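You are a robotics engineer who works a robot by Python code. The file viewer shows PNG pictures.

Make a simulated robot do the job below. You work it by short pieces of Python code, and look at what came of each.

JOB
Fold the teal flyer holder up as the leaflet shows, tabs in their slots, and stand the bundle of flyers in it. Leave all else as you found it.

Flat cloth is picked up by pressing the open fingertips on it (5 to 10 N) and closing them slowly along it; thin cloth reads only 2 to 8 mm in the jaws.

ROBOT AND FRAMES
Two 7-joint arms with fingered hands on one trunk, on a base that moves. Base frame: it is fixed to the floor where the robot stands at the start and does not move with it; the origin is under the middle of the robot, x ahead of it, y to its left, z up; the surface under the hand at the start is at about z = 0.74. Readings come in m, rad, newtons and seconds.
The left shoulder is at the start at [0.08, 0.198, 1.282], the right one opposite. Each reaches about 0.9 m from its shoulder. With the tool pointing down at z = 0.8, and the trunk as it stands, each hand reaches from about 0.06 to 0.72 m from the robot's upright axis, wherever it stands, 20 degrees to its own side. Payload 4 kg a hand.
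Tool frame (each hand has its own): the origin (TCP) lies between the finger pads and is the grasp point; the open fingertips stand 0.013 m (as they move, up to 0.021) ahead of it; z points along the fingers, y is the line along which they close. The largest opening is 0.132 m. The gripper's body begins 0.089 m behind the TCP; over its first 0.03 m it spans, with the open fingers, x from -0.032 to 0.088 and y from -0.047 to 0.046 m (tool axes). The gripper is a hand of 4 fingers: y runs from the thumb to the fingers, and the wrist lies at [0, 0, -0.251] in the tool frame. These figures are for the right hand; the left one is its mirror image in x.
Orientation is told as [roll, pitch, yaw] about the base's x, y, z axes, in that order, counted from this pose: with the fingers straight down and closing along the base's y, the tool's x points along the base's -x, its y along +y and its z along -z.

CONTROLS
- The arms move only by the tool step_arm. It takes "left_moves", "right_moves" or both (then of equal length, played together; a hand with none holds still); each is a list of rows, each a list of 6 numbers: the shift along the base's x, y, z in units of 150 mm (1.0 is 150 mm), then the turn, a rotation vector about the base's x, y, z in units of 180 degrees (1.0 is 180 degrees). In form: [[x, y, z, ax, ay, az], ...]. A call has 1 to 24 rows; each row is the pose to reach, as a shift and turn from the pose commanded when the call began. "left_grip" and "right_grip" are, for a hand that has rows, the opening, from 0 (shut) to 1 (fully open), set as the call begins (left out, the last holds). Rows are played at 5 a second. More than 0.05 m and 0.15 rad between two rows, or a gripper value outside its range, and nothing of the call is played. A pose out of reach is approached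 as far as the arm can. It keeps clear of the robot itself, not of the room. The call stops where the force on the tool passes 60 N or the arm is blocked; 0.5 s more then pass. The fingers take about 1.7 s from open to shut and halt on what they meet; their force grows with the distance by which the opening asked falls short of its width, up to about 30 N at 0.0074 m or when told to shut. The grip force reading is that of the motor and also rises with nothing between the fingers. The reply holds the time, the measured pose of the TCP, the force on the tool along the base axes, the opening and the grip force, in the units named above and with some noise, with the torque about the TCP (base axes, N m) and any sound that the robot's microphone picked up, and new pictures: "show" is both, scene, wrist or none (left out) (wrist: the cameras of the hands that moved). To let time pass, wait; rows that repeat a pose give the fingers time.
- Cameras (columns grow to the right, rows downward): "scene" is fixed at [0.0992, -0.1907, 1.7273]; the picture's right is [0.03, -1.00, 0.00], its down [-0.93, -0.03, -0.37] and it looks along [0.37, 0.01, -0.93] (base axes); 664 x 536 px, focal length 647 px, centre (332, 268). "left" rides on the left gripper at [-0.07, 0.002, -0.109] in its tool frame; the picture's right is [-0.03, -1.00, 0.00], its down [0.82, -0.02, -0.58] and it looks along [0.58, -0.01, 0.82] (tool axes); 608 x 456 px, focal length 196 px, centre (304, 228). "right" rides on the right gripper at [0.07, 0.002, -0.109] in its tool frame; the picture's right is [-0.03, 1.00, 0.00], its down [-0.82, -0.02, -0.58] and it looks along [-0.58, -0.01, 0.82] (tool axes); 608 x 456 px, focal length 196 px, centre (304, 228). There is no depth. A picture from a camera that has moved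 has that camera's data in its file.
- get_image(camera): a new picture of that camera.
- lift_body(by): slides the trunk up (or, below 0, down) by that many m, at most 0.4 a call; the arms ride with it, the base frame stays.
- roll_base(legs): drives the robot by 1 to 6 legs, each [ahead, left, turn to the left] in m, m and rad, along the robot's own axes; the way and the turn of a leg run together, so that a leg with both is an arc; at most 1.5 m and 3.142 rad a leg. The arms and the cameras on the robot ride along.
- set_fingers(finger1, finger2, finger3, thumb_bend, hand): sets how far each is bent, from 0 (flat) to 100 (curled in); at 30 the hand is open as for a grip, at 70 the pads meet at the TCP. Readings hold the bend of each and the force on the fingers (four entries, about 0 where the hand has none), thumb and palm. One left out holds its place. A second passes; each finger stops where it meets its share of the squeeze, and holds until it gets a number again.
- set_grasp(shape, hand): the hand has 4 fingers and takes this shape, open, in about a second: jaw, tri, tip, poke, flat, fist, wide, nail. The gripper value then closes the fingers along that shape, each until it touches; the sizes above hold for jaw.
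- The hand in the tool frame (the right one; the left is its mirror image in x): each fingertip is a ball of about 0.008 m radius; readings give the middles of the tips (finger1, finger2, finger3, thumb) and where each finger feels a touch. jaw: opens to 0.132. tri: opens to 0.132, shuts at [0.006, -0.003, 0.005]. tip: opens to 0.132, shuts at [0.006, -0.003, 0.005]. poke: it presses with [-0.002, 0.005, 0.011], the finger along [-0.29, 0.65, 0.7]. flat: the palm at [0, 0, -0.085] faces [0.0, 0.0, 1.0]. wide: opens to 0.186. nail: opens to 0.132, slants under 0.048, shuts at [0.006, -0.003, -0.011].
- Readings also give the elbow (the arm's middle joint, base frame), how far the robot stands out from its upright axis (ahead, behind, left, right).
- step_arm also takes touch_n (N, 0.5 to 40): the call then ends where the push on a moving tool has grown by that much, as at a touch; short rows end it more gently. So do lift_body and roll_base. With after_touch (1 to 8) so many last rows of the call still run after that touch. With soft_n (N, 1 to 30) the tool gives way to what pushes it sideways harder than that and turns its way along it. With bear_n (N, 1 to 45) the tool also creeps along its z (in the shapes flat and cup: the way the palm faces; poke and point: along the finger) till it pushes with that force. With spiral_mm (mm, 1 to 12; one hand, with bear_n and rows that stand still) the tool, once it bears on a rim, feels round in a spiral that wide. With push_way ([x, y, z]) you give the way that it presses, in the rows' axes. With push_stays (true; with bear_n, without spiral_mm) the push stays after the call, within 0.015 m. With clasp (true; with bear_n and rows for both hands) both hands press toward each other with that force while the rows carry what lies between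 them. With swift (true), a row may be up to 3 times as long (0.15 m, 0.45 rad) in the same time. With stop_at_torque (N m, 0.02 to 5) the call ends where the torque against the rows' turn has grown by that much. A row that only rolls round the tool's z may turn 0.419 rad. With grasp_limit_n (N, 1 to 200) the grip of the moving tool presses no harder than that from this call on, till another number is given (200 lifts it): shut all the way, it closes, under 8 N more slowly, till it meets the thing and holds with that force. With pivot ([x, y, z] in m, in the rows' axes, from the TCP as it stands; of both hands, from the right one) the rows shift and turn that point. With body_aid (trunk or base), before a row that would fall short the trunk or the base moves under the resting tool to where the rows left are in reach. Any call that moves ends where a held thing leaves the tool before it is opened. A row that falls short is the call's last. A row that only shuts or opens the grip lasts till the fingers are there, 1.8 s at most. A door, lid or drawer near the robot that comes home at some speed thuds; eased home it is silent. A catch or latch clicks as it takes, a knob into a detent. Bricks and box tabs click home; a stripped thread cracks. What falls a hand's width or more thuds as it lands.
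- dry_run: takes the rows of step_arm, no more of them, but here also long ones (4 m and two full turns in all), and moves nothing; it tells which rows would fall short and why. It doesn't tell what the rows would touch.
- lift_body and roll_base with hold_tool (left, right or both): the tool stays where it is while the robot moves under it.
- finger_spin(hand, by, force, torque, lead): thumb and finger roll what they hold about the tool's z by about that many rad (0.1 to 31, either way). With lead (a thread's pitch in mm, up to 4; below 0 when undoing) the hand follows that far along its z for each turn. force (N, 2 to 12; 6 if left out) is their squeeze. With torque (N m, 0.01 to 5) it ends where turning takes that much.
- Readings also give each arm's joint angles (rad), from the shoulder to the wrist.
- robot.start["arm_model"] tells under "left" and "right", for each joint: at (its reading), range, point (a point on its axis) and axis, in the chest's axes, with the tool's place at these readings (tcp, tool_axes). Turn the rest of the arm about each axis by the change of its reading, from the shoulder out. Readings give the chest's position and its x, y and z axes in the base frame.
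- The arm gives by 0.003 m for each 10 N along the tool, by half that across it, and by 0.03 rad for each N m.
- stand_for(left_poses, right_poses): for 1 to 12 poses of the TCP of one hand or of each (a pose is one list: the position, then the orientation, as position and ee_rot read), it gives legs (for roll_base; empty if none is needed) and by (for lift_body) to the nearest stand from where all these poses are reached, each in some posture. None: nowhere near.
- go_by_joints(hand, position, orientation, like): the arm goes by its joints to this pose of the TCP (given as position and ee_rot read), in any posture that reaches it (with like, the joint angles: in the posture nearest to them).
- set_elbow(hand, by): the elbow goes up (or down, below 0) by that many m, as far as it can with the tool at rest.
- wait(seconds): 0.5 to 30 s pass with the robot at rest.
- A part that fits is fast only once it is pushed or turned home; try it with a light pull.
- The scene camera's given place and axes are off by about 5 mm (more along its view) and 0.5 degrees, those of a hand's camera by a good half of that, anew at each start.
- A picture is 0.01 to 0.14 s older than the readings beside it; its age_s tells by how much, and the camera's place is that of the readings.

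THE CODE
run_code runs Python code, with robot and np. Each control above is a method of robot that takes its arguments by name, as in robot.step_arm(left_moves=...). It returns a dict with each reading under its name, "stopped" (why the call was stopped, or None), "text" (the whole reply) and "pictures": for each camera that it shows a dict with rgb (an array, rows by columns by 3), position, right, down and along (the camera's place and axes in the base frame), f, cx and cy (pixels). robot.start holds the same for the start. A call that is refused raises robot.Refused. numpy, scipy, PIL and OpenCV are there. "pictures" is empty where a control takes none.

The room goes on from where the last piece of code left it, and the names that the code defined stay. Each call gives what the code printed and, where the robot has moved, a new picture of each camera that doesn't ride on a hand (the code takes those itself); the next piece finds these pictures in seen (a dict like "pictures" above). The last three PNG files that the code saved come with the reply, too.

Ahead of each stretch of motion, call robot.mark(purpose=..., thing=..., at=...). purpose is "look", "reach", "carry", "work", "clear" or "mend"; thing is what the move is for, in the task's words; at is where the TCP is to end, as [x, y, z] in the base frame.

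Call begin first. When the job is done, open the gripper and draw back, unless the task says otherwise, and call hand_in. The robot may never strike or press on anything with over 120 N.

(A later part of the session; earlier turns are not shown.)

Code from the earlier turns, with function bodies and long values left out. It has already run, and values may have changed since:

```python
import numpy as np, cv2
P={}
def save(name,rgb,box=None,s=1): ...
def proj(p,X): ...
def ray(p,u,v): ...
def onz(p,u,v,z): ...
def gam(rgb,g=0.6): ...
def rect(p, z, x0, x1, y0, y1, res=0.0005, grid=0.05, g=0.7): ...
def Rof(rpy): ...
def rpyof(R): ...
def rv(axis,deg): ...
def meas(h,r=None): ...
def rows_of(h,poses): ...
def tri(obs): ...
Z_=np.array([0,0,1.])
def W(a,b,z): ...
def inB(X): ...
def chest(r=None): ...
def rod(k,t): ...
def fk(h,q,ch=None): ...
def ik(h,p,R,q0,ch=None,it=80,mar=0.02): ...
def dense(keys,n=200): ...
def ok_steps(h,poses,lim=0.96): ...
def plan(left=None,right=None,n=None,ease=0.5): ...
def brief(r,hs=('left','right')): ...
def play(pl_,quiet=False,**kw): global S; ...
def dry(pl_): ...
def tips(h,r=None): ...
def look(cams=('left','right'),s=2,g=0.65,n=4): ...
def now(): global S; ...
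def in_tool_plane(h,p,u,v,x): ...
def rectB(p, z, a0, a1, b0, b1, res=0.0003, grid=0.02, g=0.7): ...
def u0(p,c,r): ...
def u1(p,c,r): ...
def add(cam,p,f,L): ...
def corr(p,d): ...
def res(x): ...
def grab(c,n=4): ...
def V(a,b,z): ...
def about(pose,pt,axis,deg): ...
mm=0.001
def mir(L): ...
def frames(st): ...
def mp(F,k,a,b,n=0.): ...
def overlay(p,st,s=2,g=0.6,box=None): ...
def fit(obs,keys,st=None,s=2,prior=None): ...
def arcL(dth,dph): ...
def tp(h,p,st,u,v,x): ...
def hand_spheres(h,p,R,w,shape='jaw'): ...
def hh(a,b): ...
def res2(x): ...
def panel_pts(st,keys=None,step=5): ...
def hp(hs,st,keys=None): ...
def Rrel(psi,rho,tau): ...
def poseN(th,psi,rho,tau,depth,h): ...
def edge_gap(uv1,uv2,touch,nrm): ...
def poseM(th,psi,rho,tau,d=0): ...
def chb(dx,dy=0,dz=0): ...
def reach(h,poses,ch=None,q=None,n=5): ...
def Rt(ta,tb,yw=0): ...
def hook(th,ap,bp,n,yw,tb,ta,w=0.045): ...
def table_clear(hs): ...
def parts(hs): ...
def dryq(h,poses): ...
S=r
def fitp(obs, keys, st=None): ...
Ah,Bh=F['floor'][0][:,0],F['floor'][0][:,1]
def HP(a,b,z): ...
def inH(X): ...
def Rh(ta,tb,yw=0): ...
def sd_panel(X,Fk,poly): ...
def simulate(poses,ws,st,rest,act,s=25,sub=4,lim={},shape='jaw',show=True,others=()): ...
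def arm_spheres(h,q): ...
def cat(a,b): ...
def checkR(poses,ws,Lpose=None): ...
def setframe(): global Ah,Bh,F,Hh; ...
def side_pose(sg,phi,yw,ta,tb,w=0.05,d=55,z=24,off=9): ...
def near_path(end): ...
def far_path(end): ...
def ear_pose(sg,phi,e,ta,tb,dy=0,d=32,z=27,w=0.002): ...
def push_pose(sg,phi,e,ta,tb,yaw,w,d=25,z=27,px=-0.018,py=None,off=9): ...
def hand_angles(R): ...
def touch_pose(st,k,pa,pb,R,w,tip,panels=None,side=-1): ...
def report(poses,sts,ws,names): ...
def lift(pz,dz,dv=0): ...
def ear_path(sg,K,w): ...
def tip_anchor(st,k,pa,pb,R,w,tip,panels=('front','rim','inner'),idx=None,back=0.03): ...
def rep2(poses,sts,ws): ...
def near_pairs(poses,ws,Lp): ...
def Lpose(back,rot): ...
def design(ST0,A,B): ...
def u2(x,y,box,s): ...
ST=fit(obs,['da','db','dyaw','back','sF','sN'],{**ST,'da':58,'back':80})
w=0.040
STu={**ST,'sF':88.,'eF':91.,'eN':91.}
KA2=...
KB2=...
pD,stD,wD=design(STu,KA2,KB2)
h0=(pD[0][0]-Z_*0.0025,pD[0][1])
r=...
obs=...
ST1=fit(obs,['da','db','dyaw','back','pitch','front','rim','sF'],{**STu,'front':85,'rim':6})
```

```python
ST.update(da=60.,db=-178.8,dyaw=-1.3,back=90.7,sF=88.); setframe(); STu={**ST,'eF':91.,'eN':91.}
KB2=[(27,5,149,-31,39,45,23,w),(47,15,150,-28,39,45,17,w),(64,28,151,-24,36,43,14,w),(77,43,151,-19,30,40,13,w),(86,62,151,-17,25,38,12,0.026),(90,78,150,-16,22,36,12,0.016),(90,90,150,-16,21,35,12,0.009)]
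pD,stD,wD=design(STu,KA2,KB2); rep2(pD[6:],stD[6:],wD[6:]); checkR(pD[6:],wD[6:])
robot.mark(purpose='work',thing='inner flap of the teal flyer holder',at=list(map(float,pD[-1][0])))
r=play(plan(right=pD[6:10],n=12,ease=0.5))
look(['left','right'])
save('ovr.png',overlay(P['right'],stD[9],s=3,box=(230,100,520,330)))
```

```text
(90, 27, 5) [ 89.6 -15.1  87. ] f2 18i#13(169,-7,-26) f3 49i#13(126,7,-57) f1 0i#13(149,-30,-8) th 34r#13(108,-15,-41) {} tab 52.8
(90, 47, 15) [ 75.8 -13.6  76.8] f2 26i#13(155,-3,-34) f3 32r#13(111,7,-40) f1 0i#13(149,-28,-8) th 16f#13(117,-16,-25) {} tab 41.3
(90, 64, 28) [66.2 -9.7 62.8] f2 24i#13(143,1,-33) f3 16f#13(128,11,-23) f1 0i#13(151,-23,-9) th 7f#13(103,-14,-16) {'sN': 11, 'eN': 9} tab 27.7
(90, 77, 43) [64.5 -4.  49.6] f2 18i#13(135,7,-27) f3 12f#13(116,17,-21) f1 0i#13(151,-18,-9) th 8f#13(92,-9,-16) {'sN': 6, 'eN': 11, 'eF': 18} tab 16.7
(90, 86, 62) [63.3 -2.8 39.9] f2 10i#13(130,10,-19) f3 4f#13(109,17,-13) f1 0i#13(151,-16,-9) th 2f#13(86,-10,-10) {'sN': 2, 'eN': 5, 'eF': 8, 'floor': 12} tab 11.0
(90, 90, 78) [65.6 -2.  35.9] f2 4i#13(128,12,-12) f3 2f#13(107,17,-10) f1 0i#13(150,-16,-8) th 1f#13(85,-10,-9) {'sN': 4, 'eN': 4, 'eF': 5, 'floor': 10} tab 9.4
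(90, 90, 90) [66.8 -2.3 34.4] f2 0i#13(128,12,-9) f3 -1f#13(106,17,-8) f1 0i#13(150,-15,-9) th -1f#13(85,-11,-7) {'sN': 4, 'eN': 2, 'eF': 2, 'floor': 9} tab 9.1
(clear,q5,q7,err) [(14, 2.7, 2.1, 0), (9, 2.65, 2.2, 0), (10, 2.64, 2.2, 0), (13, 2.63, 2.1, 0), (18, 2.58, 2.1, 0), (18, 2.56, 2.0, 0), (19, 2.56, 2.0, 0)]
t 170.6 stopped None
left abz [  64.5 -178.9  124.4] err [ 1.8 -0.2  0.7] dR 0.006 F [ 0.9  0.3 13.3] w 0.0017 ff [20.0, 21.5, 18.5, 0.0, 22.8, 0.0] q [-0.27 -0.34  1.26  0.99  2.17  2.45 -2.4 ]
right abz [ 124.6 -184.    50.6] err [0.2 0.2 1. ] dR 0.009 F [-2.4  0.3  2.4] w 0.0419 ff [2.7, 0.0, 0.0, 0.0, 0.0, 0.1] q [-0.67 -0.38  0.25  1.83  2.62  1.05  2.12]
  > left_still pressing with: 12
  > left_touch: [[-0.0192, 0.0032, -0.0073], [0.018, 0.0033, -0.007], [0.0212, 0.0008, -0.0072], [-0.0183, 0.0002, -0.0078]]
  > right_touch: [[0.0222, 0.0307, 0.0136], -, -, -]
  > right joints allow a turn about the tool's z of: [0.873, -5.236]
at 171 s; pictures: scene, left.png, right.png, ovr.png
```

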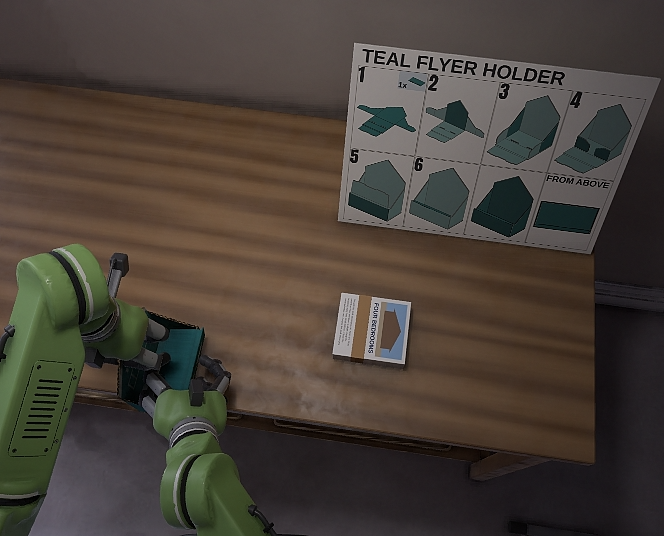

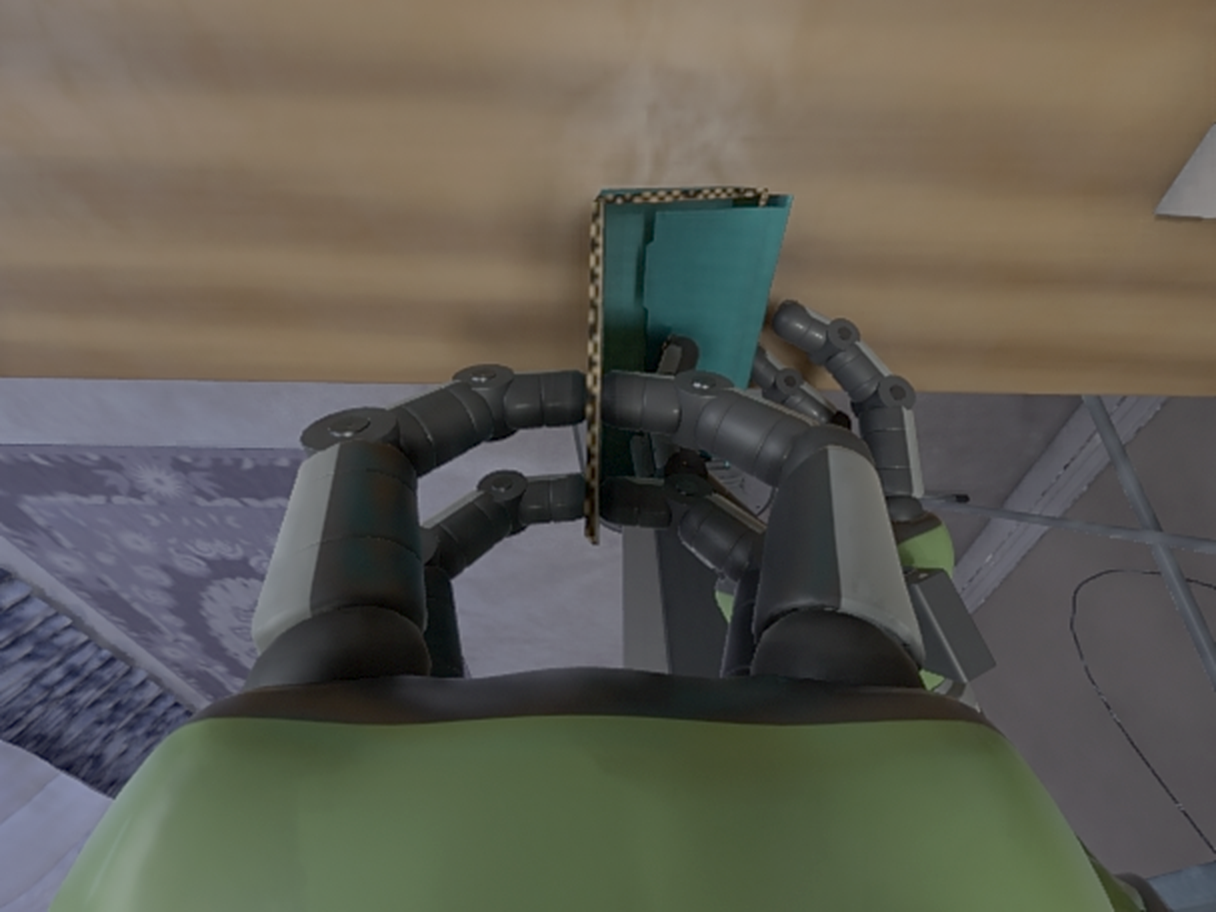

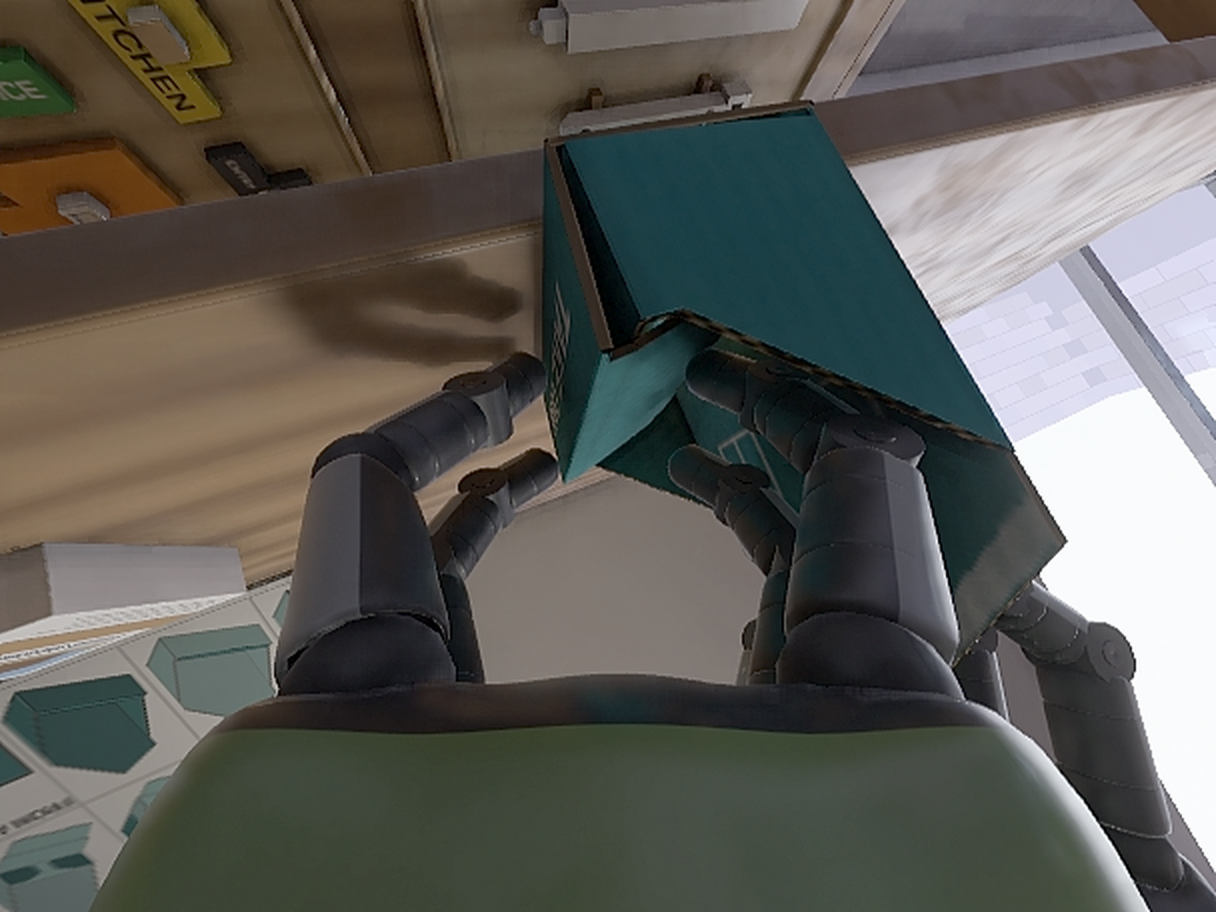

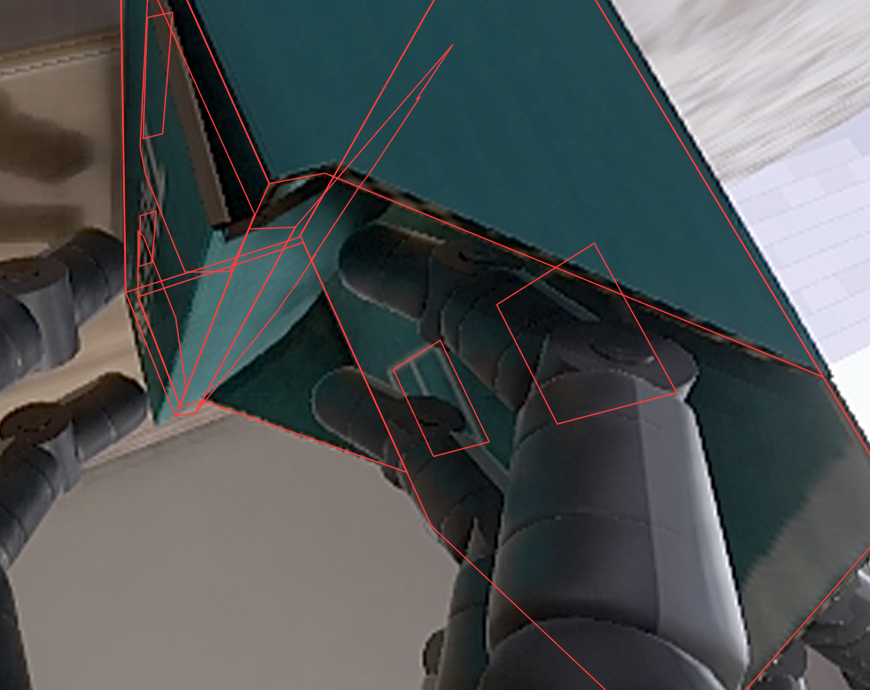

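```python
obs=[('left','front',117.3,65.7,792,196),('left','inner',170,58.3,655,211),('left','inner',173,16,643,309),('left','sF',-46,129.8,766,190),('left','back',-114,64.2,597,200),
('right','front',69.2,-65.7,547,142),('right','front',117.3,-65.7,607,350),('right','front',117.3,65.7,565,483),('right','floor',0,-65.7,812,102),('right','back',-114,-64.2,1066,541),('right','sN',-46,-129.8,640,322),('right','sN',-95,-64.2,1008,447),('right','rim',123.8,-62,632,348),('right','sN',-3.5,-129.8,567,146)]
ST1=fit(obs,['da','db','dyaw','back','pitch','front','rim','inner','sF','sN'],{**STu,'front':82,'rim':100,'inner':20})
save('ovr.png',overlay(P['right'],ST1,s=4,box=(240,40,480,270))); save('ovl.png',overlay(P['left'],ST1,s=4,box=(270,70,450,290)))
save('raw.png',gam(P['right']['rgb'],0.45),(260,130,380,260),8)
Fq=frames(ST1); print('crease2',inH(mp(Fq,'rim',117.3,0)),'crease3',inH(mp(Fq,'inner',123.8,0)),'ear top',inH(mp(Fq,'eN',-46,-130)),inH(mp(Fq,'eN',-45.5,-156)),'flap end',inH(mp(Fq,'inner',170,0)))
p,R=meas('right'); print(inH(p+np.array(S['right_fingertips'])@R.T))
```

```text
{'da': 58.9, 'db': -178.5, 'dyaw': -1.7, 'back': 91.6, 'pitch': -0.4, 'front': 82.0, 'rim': 102.6, 'inner': 12.3, 'sF': 87.3, 'sN': 88.8} res [-0.6 -0.2  1.1  0.7  0.3  1.5 -0.1 -0.   0.3  1.5  0.3  0.8 -0.4 -0.4  0.7 -0.3 -1.2 -0.1 -2.7 -2.1  1.2 -0.8  0.7  1.8  0.2 -0.2 -0.3  0.7]
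crease2 [74.5 -0.3 49. ] crease3 [68.  -0.2 48.5] ear top [ 65.  -65.6  45.5] [ 65.3 -39.6  44.9] flap end [23.9  0.1 34.8]
[[ 31.7 -18.7  46.1]
 [ 38.1   8.6  69.8]
 [ 91.   17.6  49. ]
 [ 86.3 -10.2  24.4]]
at 171 s; pictures: ovr.png, ovl.png, raw.png
```

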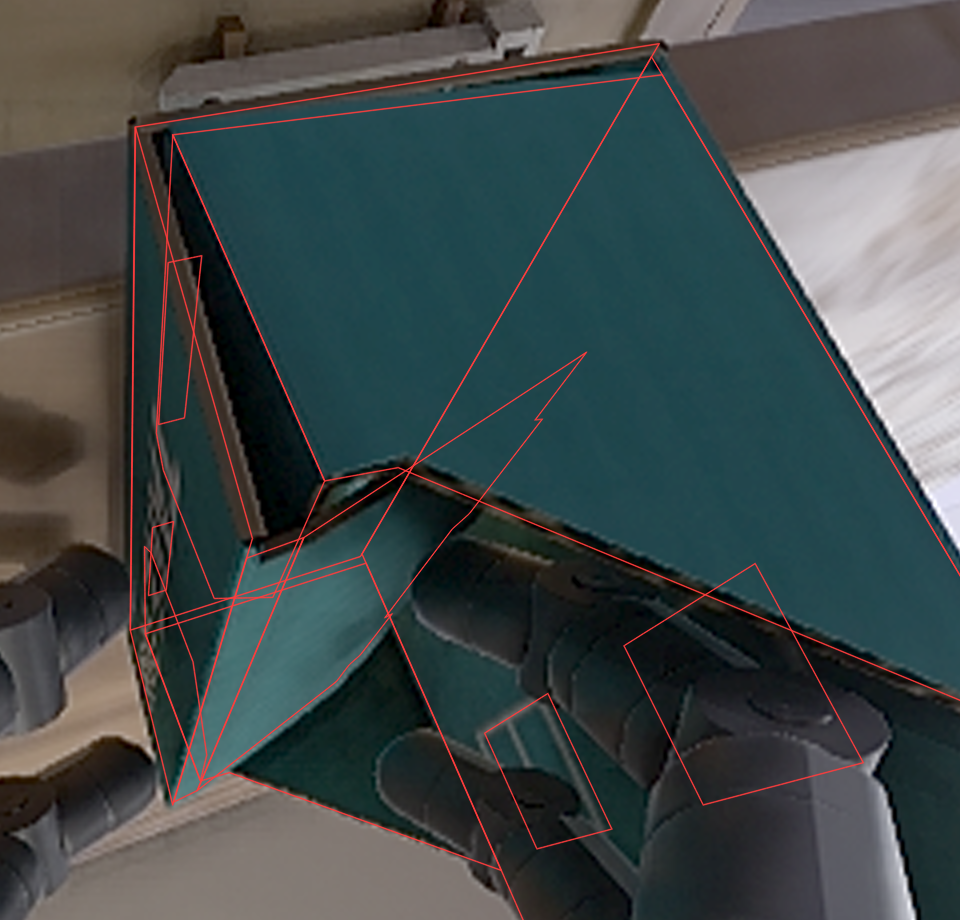

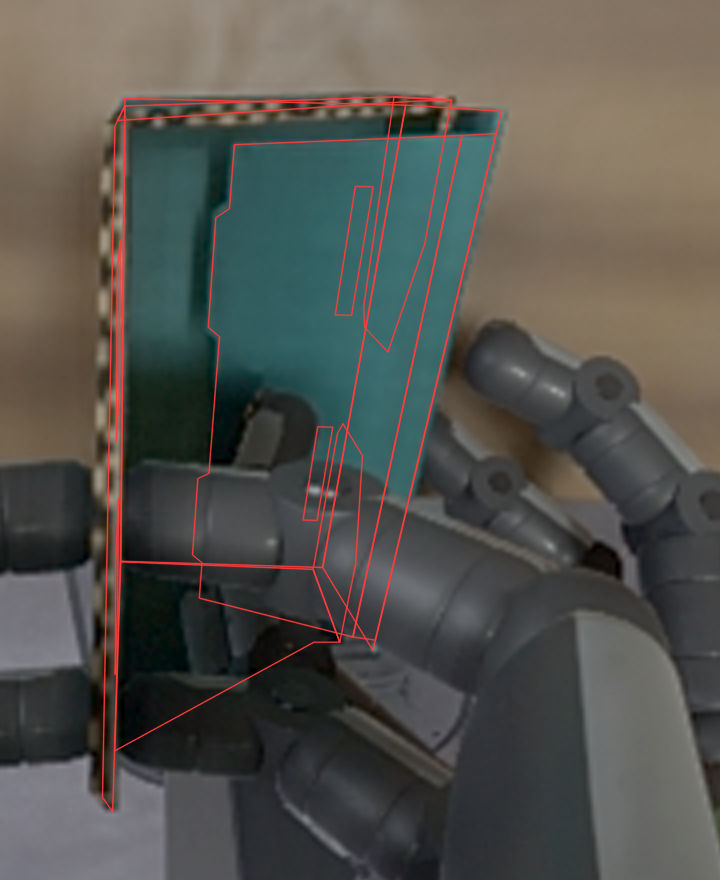

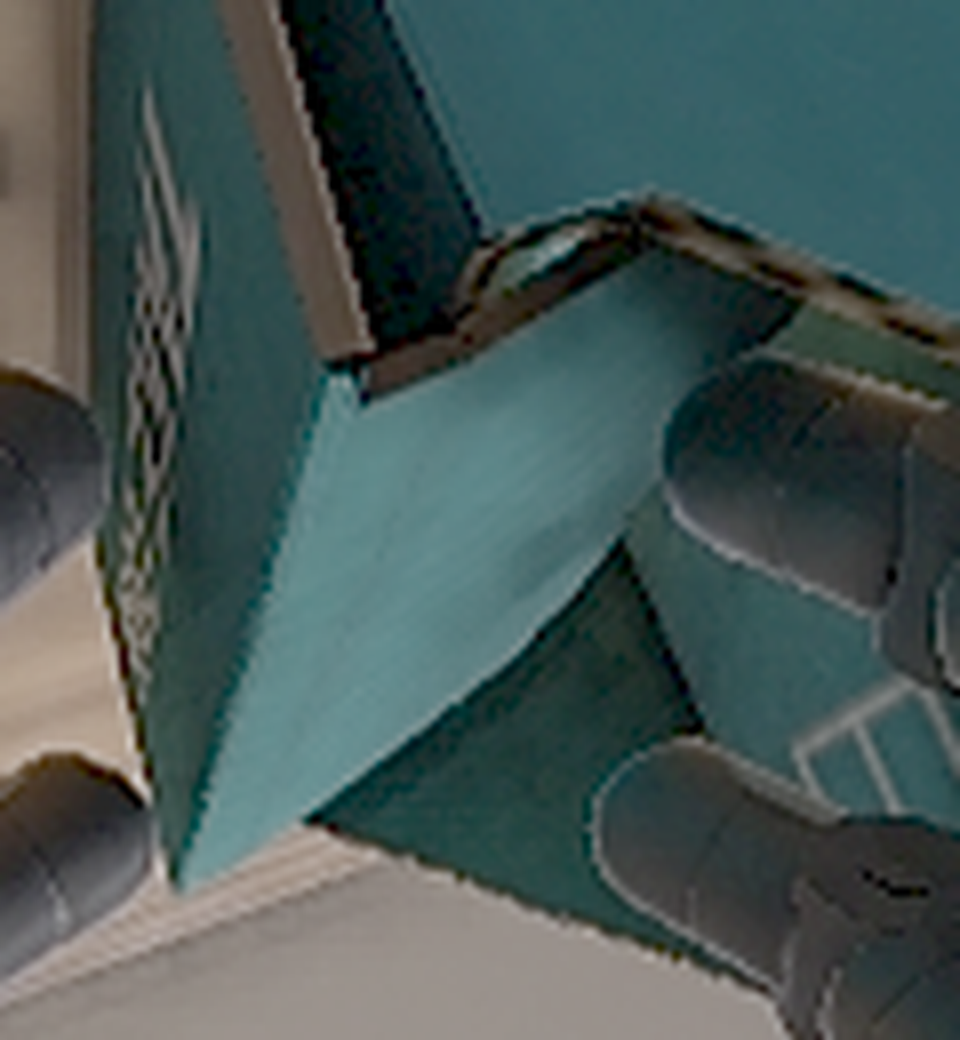

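```python
ST.update(da=59.3,db=-178.6,dyaw=-1.5,back=91.2,sF=88.,sN=89.,eF=91.,eN=91.); setframe()
def pinch_pose(gam_,ta,tb,yw,d=31,b=-17,dz=0.,fr=91.3,r2=88.,gap=0.):
    st={**ST,'front':fr,'rim':r2,'inner':180-fr-r2+gam_}; Fq=frames(st); R=Rh(ta,tb,yw)
    ball=mp(Fq,'inner',123.8+d,b,-9.)+Z_*dz*mm
    def f(w):
        p=ball-R@np.array([0.018,w/2+0.008,0.005]); T=p+np.array([[0.018,-w/2-0.008,0.005],[-0.018,-w/2-0.008,0.005]])@R.T
        return p,((T-Fq['front'][1])@Fq['front'][0])[:,2]
    from scipy.optimize import brentq
    w=brentq(lambda w:f(w)[1].max()+0.0089+gap*mm,-0.01,0.08)
    return (f(w)[0],R),st,w
C=[pinch_pose(22,29,40,17,d=31,b=-18),pinch_pose(42,26,39,17),pinch_pose(60,22,37,16,dz=1),pinch_pose(76,19,35,14,dz=3),pinch_pose(90,17,34,12,dz=2)]
print([round(c[2]*1000,1) for c in C]); rep2([c[0] for c in C],[c[1] for c in C],[c[2] for c in C]); checkR([c[0] for c in C],[c[2] for c in C]); print(inH(meas('right')[0]))
```

```text
[35.7, 31.9, 26.2, 18.9, 10.9]
(91, 88, 23) [56.1 -2.2 53.6] f2 22i#13(144,8,-31) f3 3r#13(106,19,-5) f1 0i#13(154,-17,-8) th 0f#13(98,-6,-8) {'back': 13, 'sN': 3, 'eN': 4, 'eF': 12} tab 22.6
(91, 88, 43) [56.8 -1.3 44.5] f2 18i#13(138,9,-26) f3 0f#13(115,20,-9) f1 0i#13(154,-16,-9) th 0f#13(90,-6,-8) {'back': 15, 'sN': -1, 'eN': 4, 'eF': 6, 'floor': 15} tab 15.1
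(91, 88, 61) [59.2 -1.5 38.6] f2 13i#13(134,10,-22) f3 0f#13(110,19,-8) f1 0i#13(153,-16,-9) th 1f#13(87,-7,-9) {'back': 17, 'sN': -1, 'eN': 5, 'eF': 3, 'floor': 11} tab 11.3
(91, 88, 77) [62.6 -2.1 35.7] f2 8i#13(131,11,-16) f3 0f#13(107,18,-8) f1 1i#13(151,-16,-9) th 1f#13(85,-10,-10) {'sN': 0, 'eN': 4, 'eF': 2, 'floor': 10} tab 10.0
(91, 88, 91) [66.2 -2.9 32.2] f2 1i#13(131,12,-10) f3 0f#13(104,16,-8) f1 0i#13(152,-17,-8) th 1f#13(83,-12,-9) {'sN': 1, 'eN': 4, 'eF': 2, 'floor': 8} tab 7.7
(clear,q5,q7,err) [(9, 2.58, 2.1, 0), (14, 2.56, 2.0, 0), (16, 2.53, 2.0, 0), (15, 2.51, 1.9, 0), (16, 2.49, 1.9, 0)]
[65.4 -3.7 50.6]
at 171 s; pictures: none, as the robot has not moved
```

```python
C=[pinch_pose(22,30,39,17,d=32,b=-16),pinch_pose(44,26,38,17,d=32,b=-14),pinch_pose(60,22,36,16,d=32,b=-13,dz=1),pinch_pose(76,19,34,14,d=31,b=-13,dz=3),pinch_pose(90,17,33,12,d=31,b=-13,dz=2)]
print([round(c[2]*1000,1) for c in C]); checkR([c[0] for c in C],[c[2] for c in C])
r=play(plan(right=[C[0][0],C[1][0]],n=6,ease=0.4),right_grip=(C[1][2]+0.0005)/0.132,grasp_limit_n=22)
look(['left','right'])
save('ovr.png',overlay(P['right'],C[1][1],s=4,box=(240,40,480,270))); save('ovl.png',overlay(P['left'],C[1][1],s=4,box=(270,70,450,290)))
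p,R=meas('right'); print(inH(p+np.array(S['right_fingertips'])@R.T))
```

```text
[37.2, 32.3, 27.0, 19.1, 11.1]
(clear,q5,q7,err) [(7, 2.64, 2.0, 0), (12, 2.59, 2.0, 0), (12, 2.56, 1.9, 0), (11, 2.53, 1.9, 0), (13, 2.51, 1.9, 0)]
t 172.3 stopped None
left abz [  64.3 -178.8  124.4] err [ 1.6 -0.1  0.7] dR 0.007 F [-1.6  2.9 11.2] w 0.0016 ff [21.5, 21.1, 20.0, 0.1, 20.3, 0.0] q [-0.26 -0.34  1.25  0.99  2.17  2.45 -2.39]
right abz [ 117.4 -179.2   47. ] err [ 1.4 -1.2  4.5] dR 0.003 F [ 4.  -2.5  9.2] w 0.0332 ff [2.1, 0.1, 6.9, 0.1, 0.6, 0.1] q [-0.68 -0.33  0.27  1.79  2.57  1.16  1.98]
  > left_still pressing with: 12
  > left_touch: [[-0.021, 0.0029, -0.0068], [0.017, 0.0033, -0.0072], [0.0222, -0.0001, -0.0079], [-0.0172, 0.0, -0.0082]]
  > right_touch: [[0.0224, 0.0226, 0.0113], -, [-0.0169, -0.0159, 0.0056], [0.0178, -0.0161, 0.0067]]
  > right joints allow a turn about the tool's z of: [0.873, -5.061]
[[ 34.9 -15.6  39. ]
 [ 37.6  12.5  60.6]
 [ 75.7  21.5  51.8]
 [ 77.3  -5.2  26.5]]
at 172 s; pictures: scene, right.png, ovr.png, ovl.png
```

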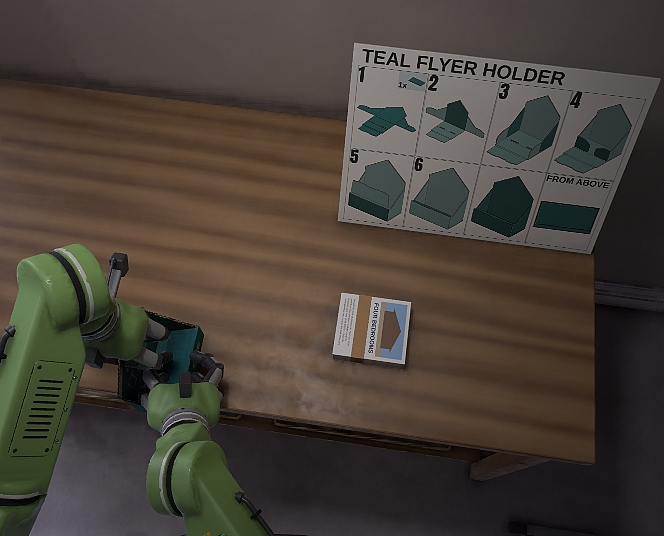

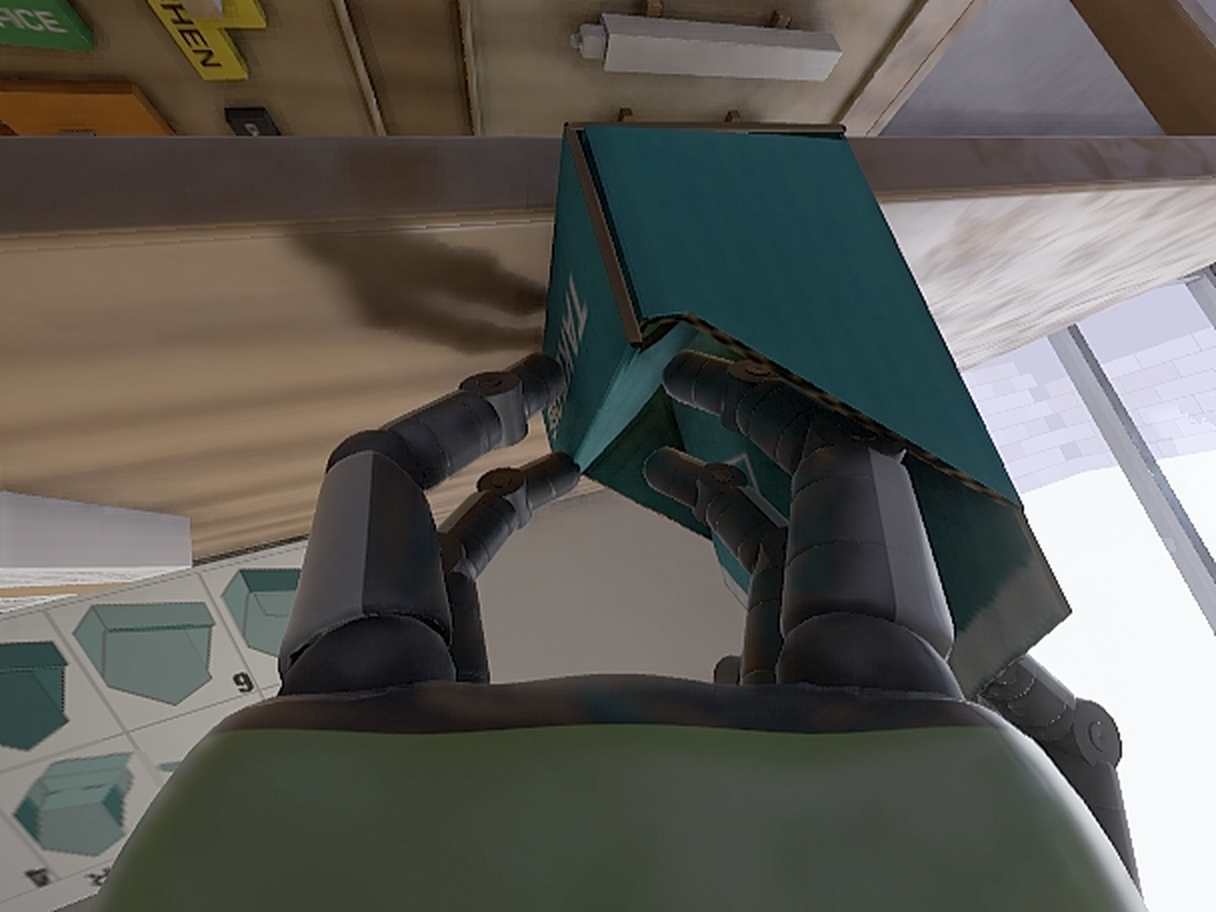

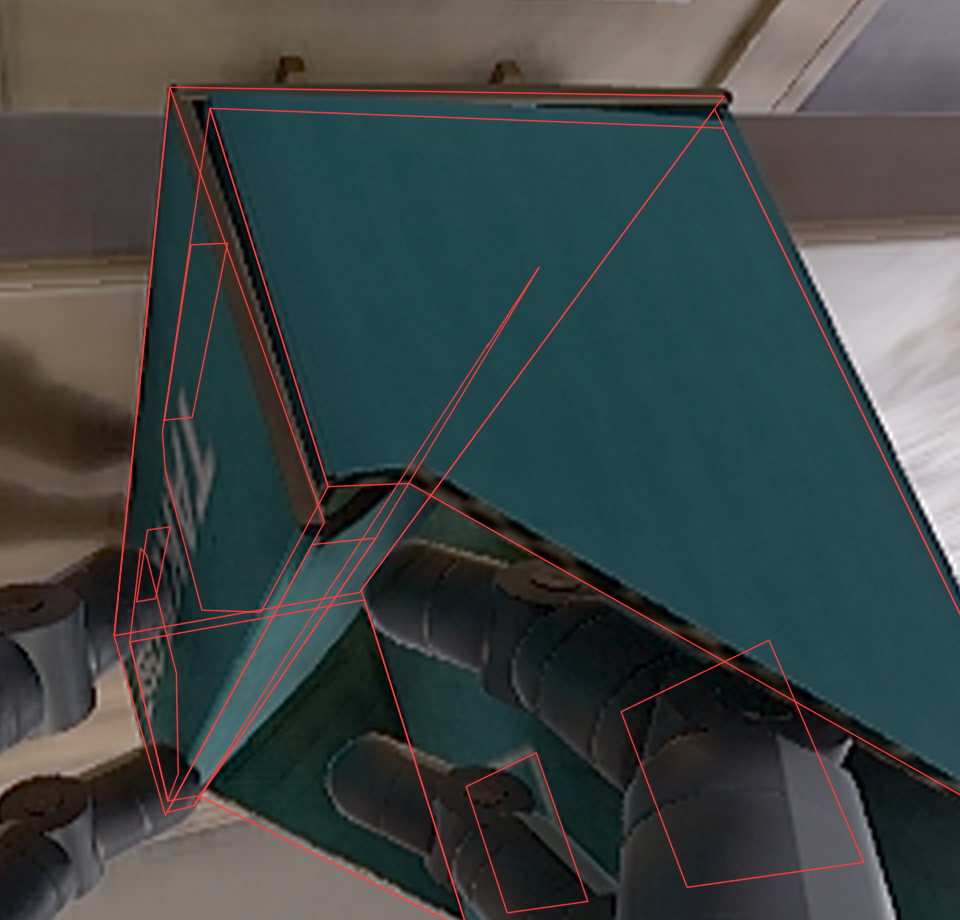

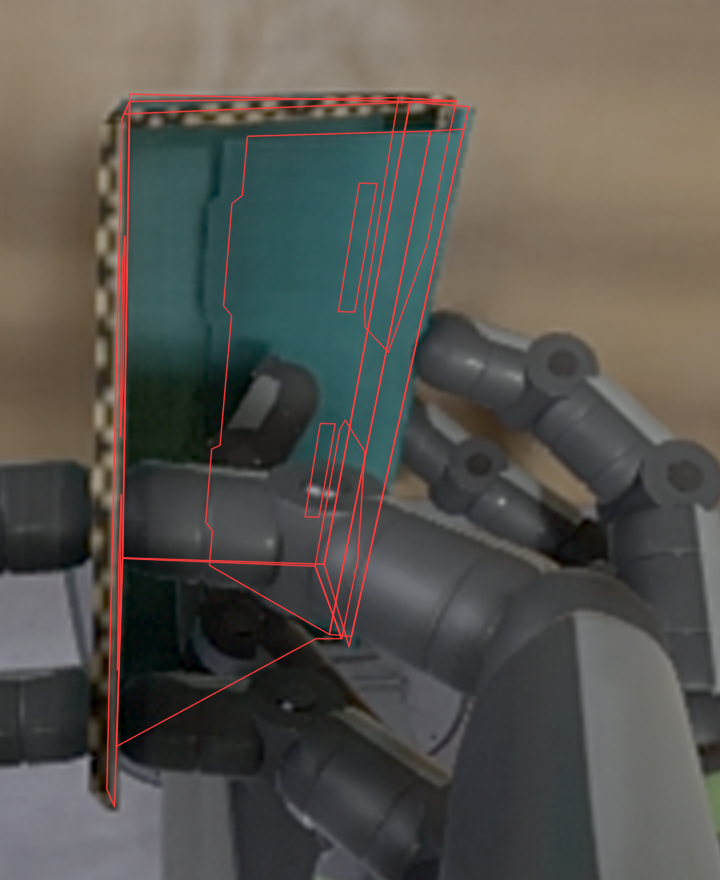

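```python
obs=[('left','front',117.3,65.7,774,194),('left','inner',170,58.3,652,210),('left','inner',173,16,642,292),('left','inner',173,48,644,245),('left','back',-114,64.2,597,200),
('right','front',69.2,-65.7,568,126),('right','front',117.3,-65.7,636,341),('right','floor',0,-65.7,842,128),('right','back',-114,-64.2,1071,610),('right','sN',-46.5,-122,690,317),('right','sN',-95,-64.2,1020,507)]
ST1=fit(obs,['da','db','dyaw','back','pitch','front','rim','inner','sN'],{**ST,'front':90,'rim':118,'inner':12})
save('ovr.png',overlay(P['right'],ST1,s=8,box=(270,130,390,260),g=0.45)); save('ovl.png',overlay(P['left'],ST1,s=6,box=(290,80,410,220),g=0.45))
save('raw.png',gam(P['right']['rgb'],0.4),(295,140,365,200),14)
Fq=frames(ST1); print('crease2',inH(mp(Fq,'rim',117.3,0)),'crease3',inH(mp(Fq,'inner',123.8,0)),'ear top',inH(mp(Fq,'eN',-46,-130)),inH(mp(Fq,'eN',-45.5,-156)),'flap end',inH(mp(Fq,'inner',170,0)))
```

```text
{'da': 58.4, 'db': -178.6, 'dyaw': -1.2, 'back': 91.1, 'pitch': 0.2, 'front': 89.9, 'rim': 117.0, 'inner': 4.0, 'sN': 87.4} res [ 0.3 -1.   0.2 -1.  -0.7  5.5  0.5 -5.9 -0.2 -0.4 -0.5 -0.6  0.3  0.3  0.9  0.1 -0.2  0.6 -0.1 -0.1  1.   2.1]
crease2 [68.6  0.4 48.7] crease3 [62.8  0.4 45.8] ear top [ 66.  -66.5  45.4] [ 66.6 -40.5  44.9] flap end [23.   0.1 22.3]
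at 172 s; pictures: ovr.png, ovl.png, raw.png
```

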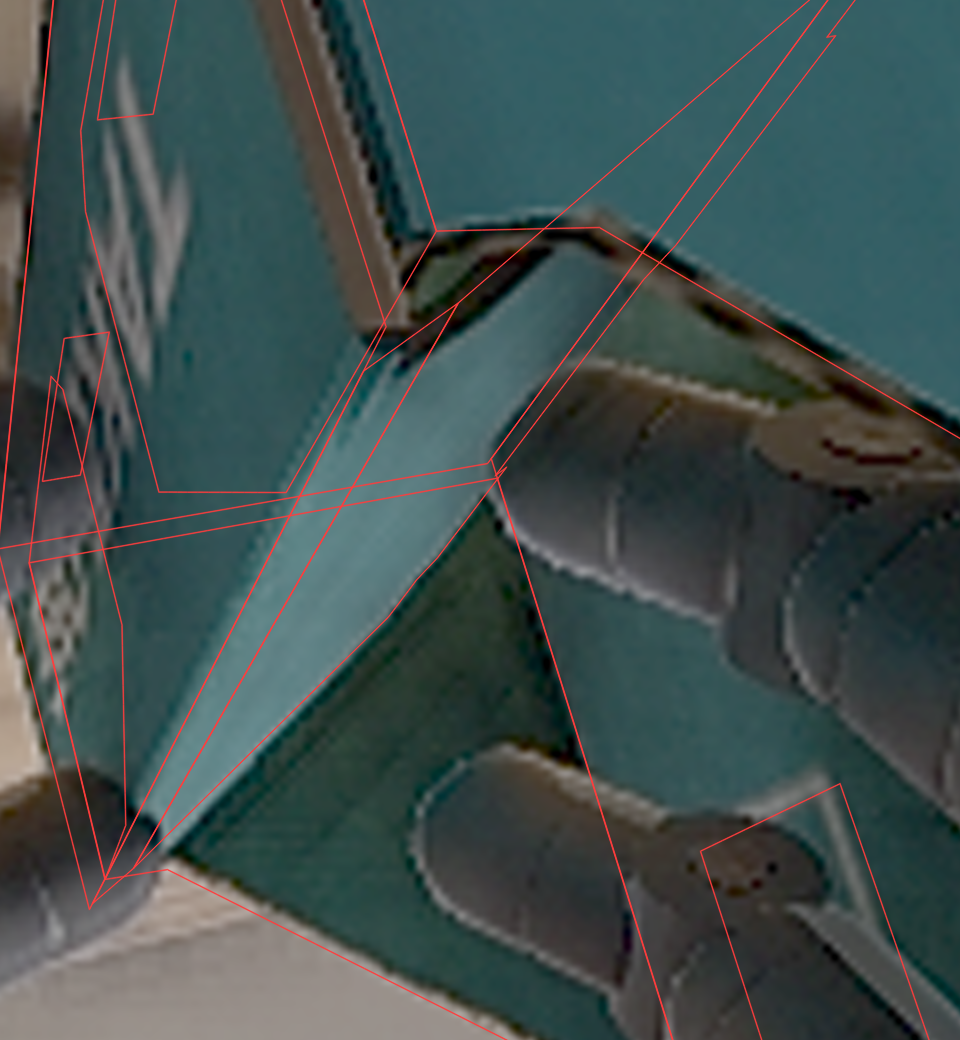

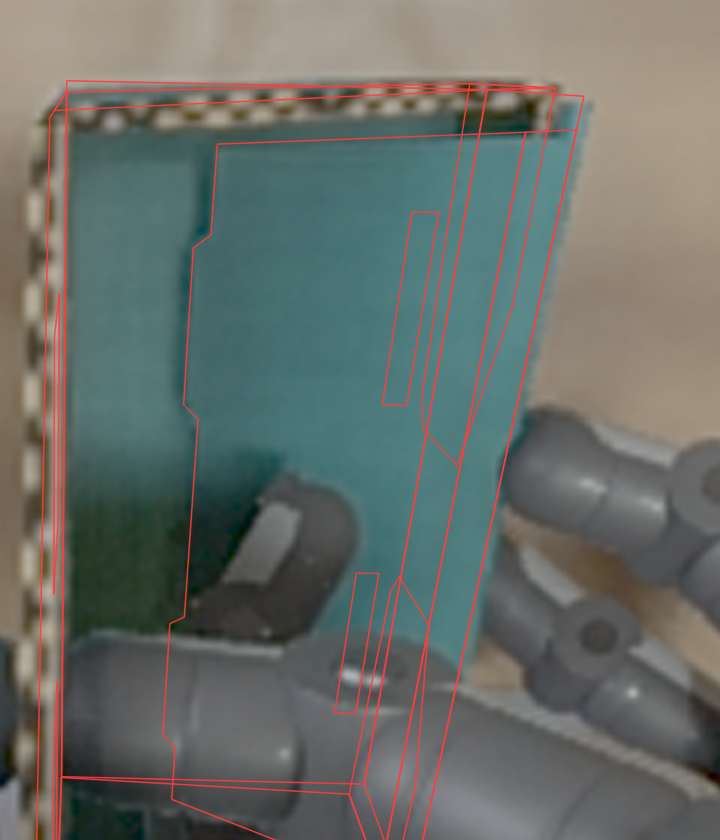

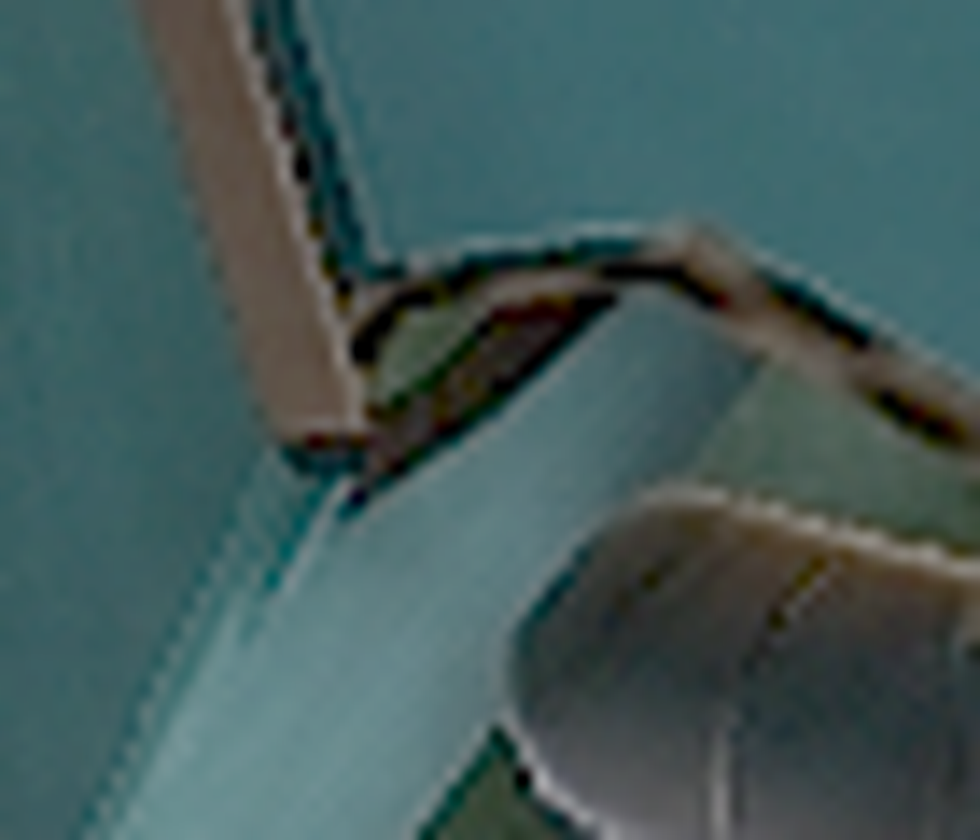

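```python
ST.update(da=58.6); setframe()
def ball_pose(ba,bz,ta,tb,yw,b=-13,fa=77.8):
    R=Rh(ta,tb,yw); ball=HP(ba,b,bz)
    def f(w):
        p=ball-R@np.array([0.018,w/2+0.008,0.005]); T=p+np.array([[0.018,-w/2-0.008,0.005],[-0.018,-w/2-0.008,0.005]])@R.T
        return p,inH(T),((T-HP(0,0,0))@Ah*1000).min()
    from scipy.optimize import brentq
    w=brentq(lambda w:f(w)[2]-fa,-0.01,0.08); print('w %.1f'%(w*1000),f(w)[1].tolist())
    return (f(w)[0],R),w
D1=ball_pose(36.5,31,23,37,15,b=-14,fa=78.3); D2=ball_pose(40,24,20,36,14,fa=78.)
sts=[{**ST,'front':90,'rim':125,'inner':12},{**ST,'front':90,'rim':130,'inner':20}]
rep2([D1[0],D2[0]],sts,[D1[1],D2[1]]); checkR([D1[0],D2[0]],[D1[1],D2[1]])
r=play(plan(right=[D1[0],D2[0]],n=5,ease=0.4),right_grip=D2[1]/0.132)
look(['left','right'])
save('raw.png',gam(P['right']['rgb'],0.4),(280,50,440,260),6)
p,R=meas('right'); print(inH(p+np.array(S['right_fingertips'])@R.T))
```

```text
w 28.4 [[78.7, -4.8, 20.6], [78.3, 23.0, 43.5]]
w 24.8 [[79.2, -5.0, 15.9], [78.0, 23.2, 38.2]]
(90, 125, 12) [59.   1.5 40.9] f2 17i#13(136,13,-26) f3 0f#13(111,22,-9) f1 1i#13(152,-14,-10) th 0f#13(88,-4,-9) {'back': 17, 'sN': 3, 'eN': 6, 'eF': 4, 'floor': 13} tab 12.9
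(90, 130, 20) [60.4  2.2 34.9] f2 14i#13(135,15,-22) f3 0f#13(106,23,-8) f1 2i#13(153,-12,-10) th 1f#13(84,-5,-9) {'back': 18, 'sN': 1, 'eN': 6, 'eF': 2, 'floor': 9} tab 8.2
(clear,q5,q7,err) [(12, 2.54, 2.0, 0), (13, 2.51, 2.0, 0)]
t 173.8 stopped None
left abz [  64.9 -178.9  124.4] err [ 2.2 -0.2  0.7] dR 0.006 F [-1.7 -0.1 11.7] w 0.0024 ff [20.8, 21.8, 20.0, 0.0, 20.1, 0.0] q [-0.27 -0.34  1.25  0.99  2.17  2.45 -2.39]
right abz [ 120.6 -176.8   39.3] err [1.6 1.2 4.4] dR 0.010 F [6.8 2.3 7.5] w 0.0265 ff [6.9, 0.7, 10.2, 0.1, 5.2, 0.1] q [-0.7  -0.29  0.29  1.74  2.5   1.29  1.96]
  > left_still pressing with: 12
  > left_touch: [[-0.019, 0.003, -0.0069], [0.0185, 0.003, -0.0074], [0.0212, 0.0002, -0.0094], [-0.0132, 0.0001, -0.0085]]
  > right_touch: [[0.0215, 0.0159, 0.0047], [-0.0148, -0.0009, 0.0009], [-0.0188, -0.0119, 0.0038], [0.0179, -0.0102, 0.0038]]
  > right joints allow a turn about the tool's z of: [1.047, -5.061]
[[ 42.3 -12.2  29.7]
 [ 57.2  15.   52.5]
 [ 76.   21.7  45.2]
 [ 76.6  -6.7  23.4]]
at 174 s; pictures: scene, left.png, right.png, raw.png
```

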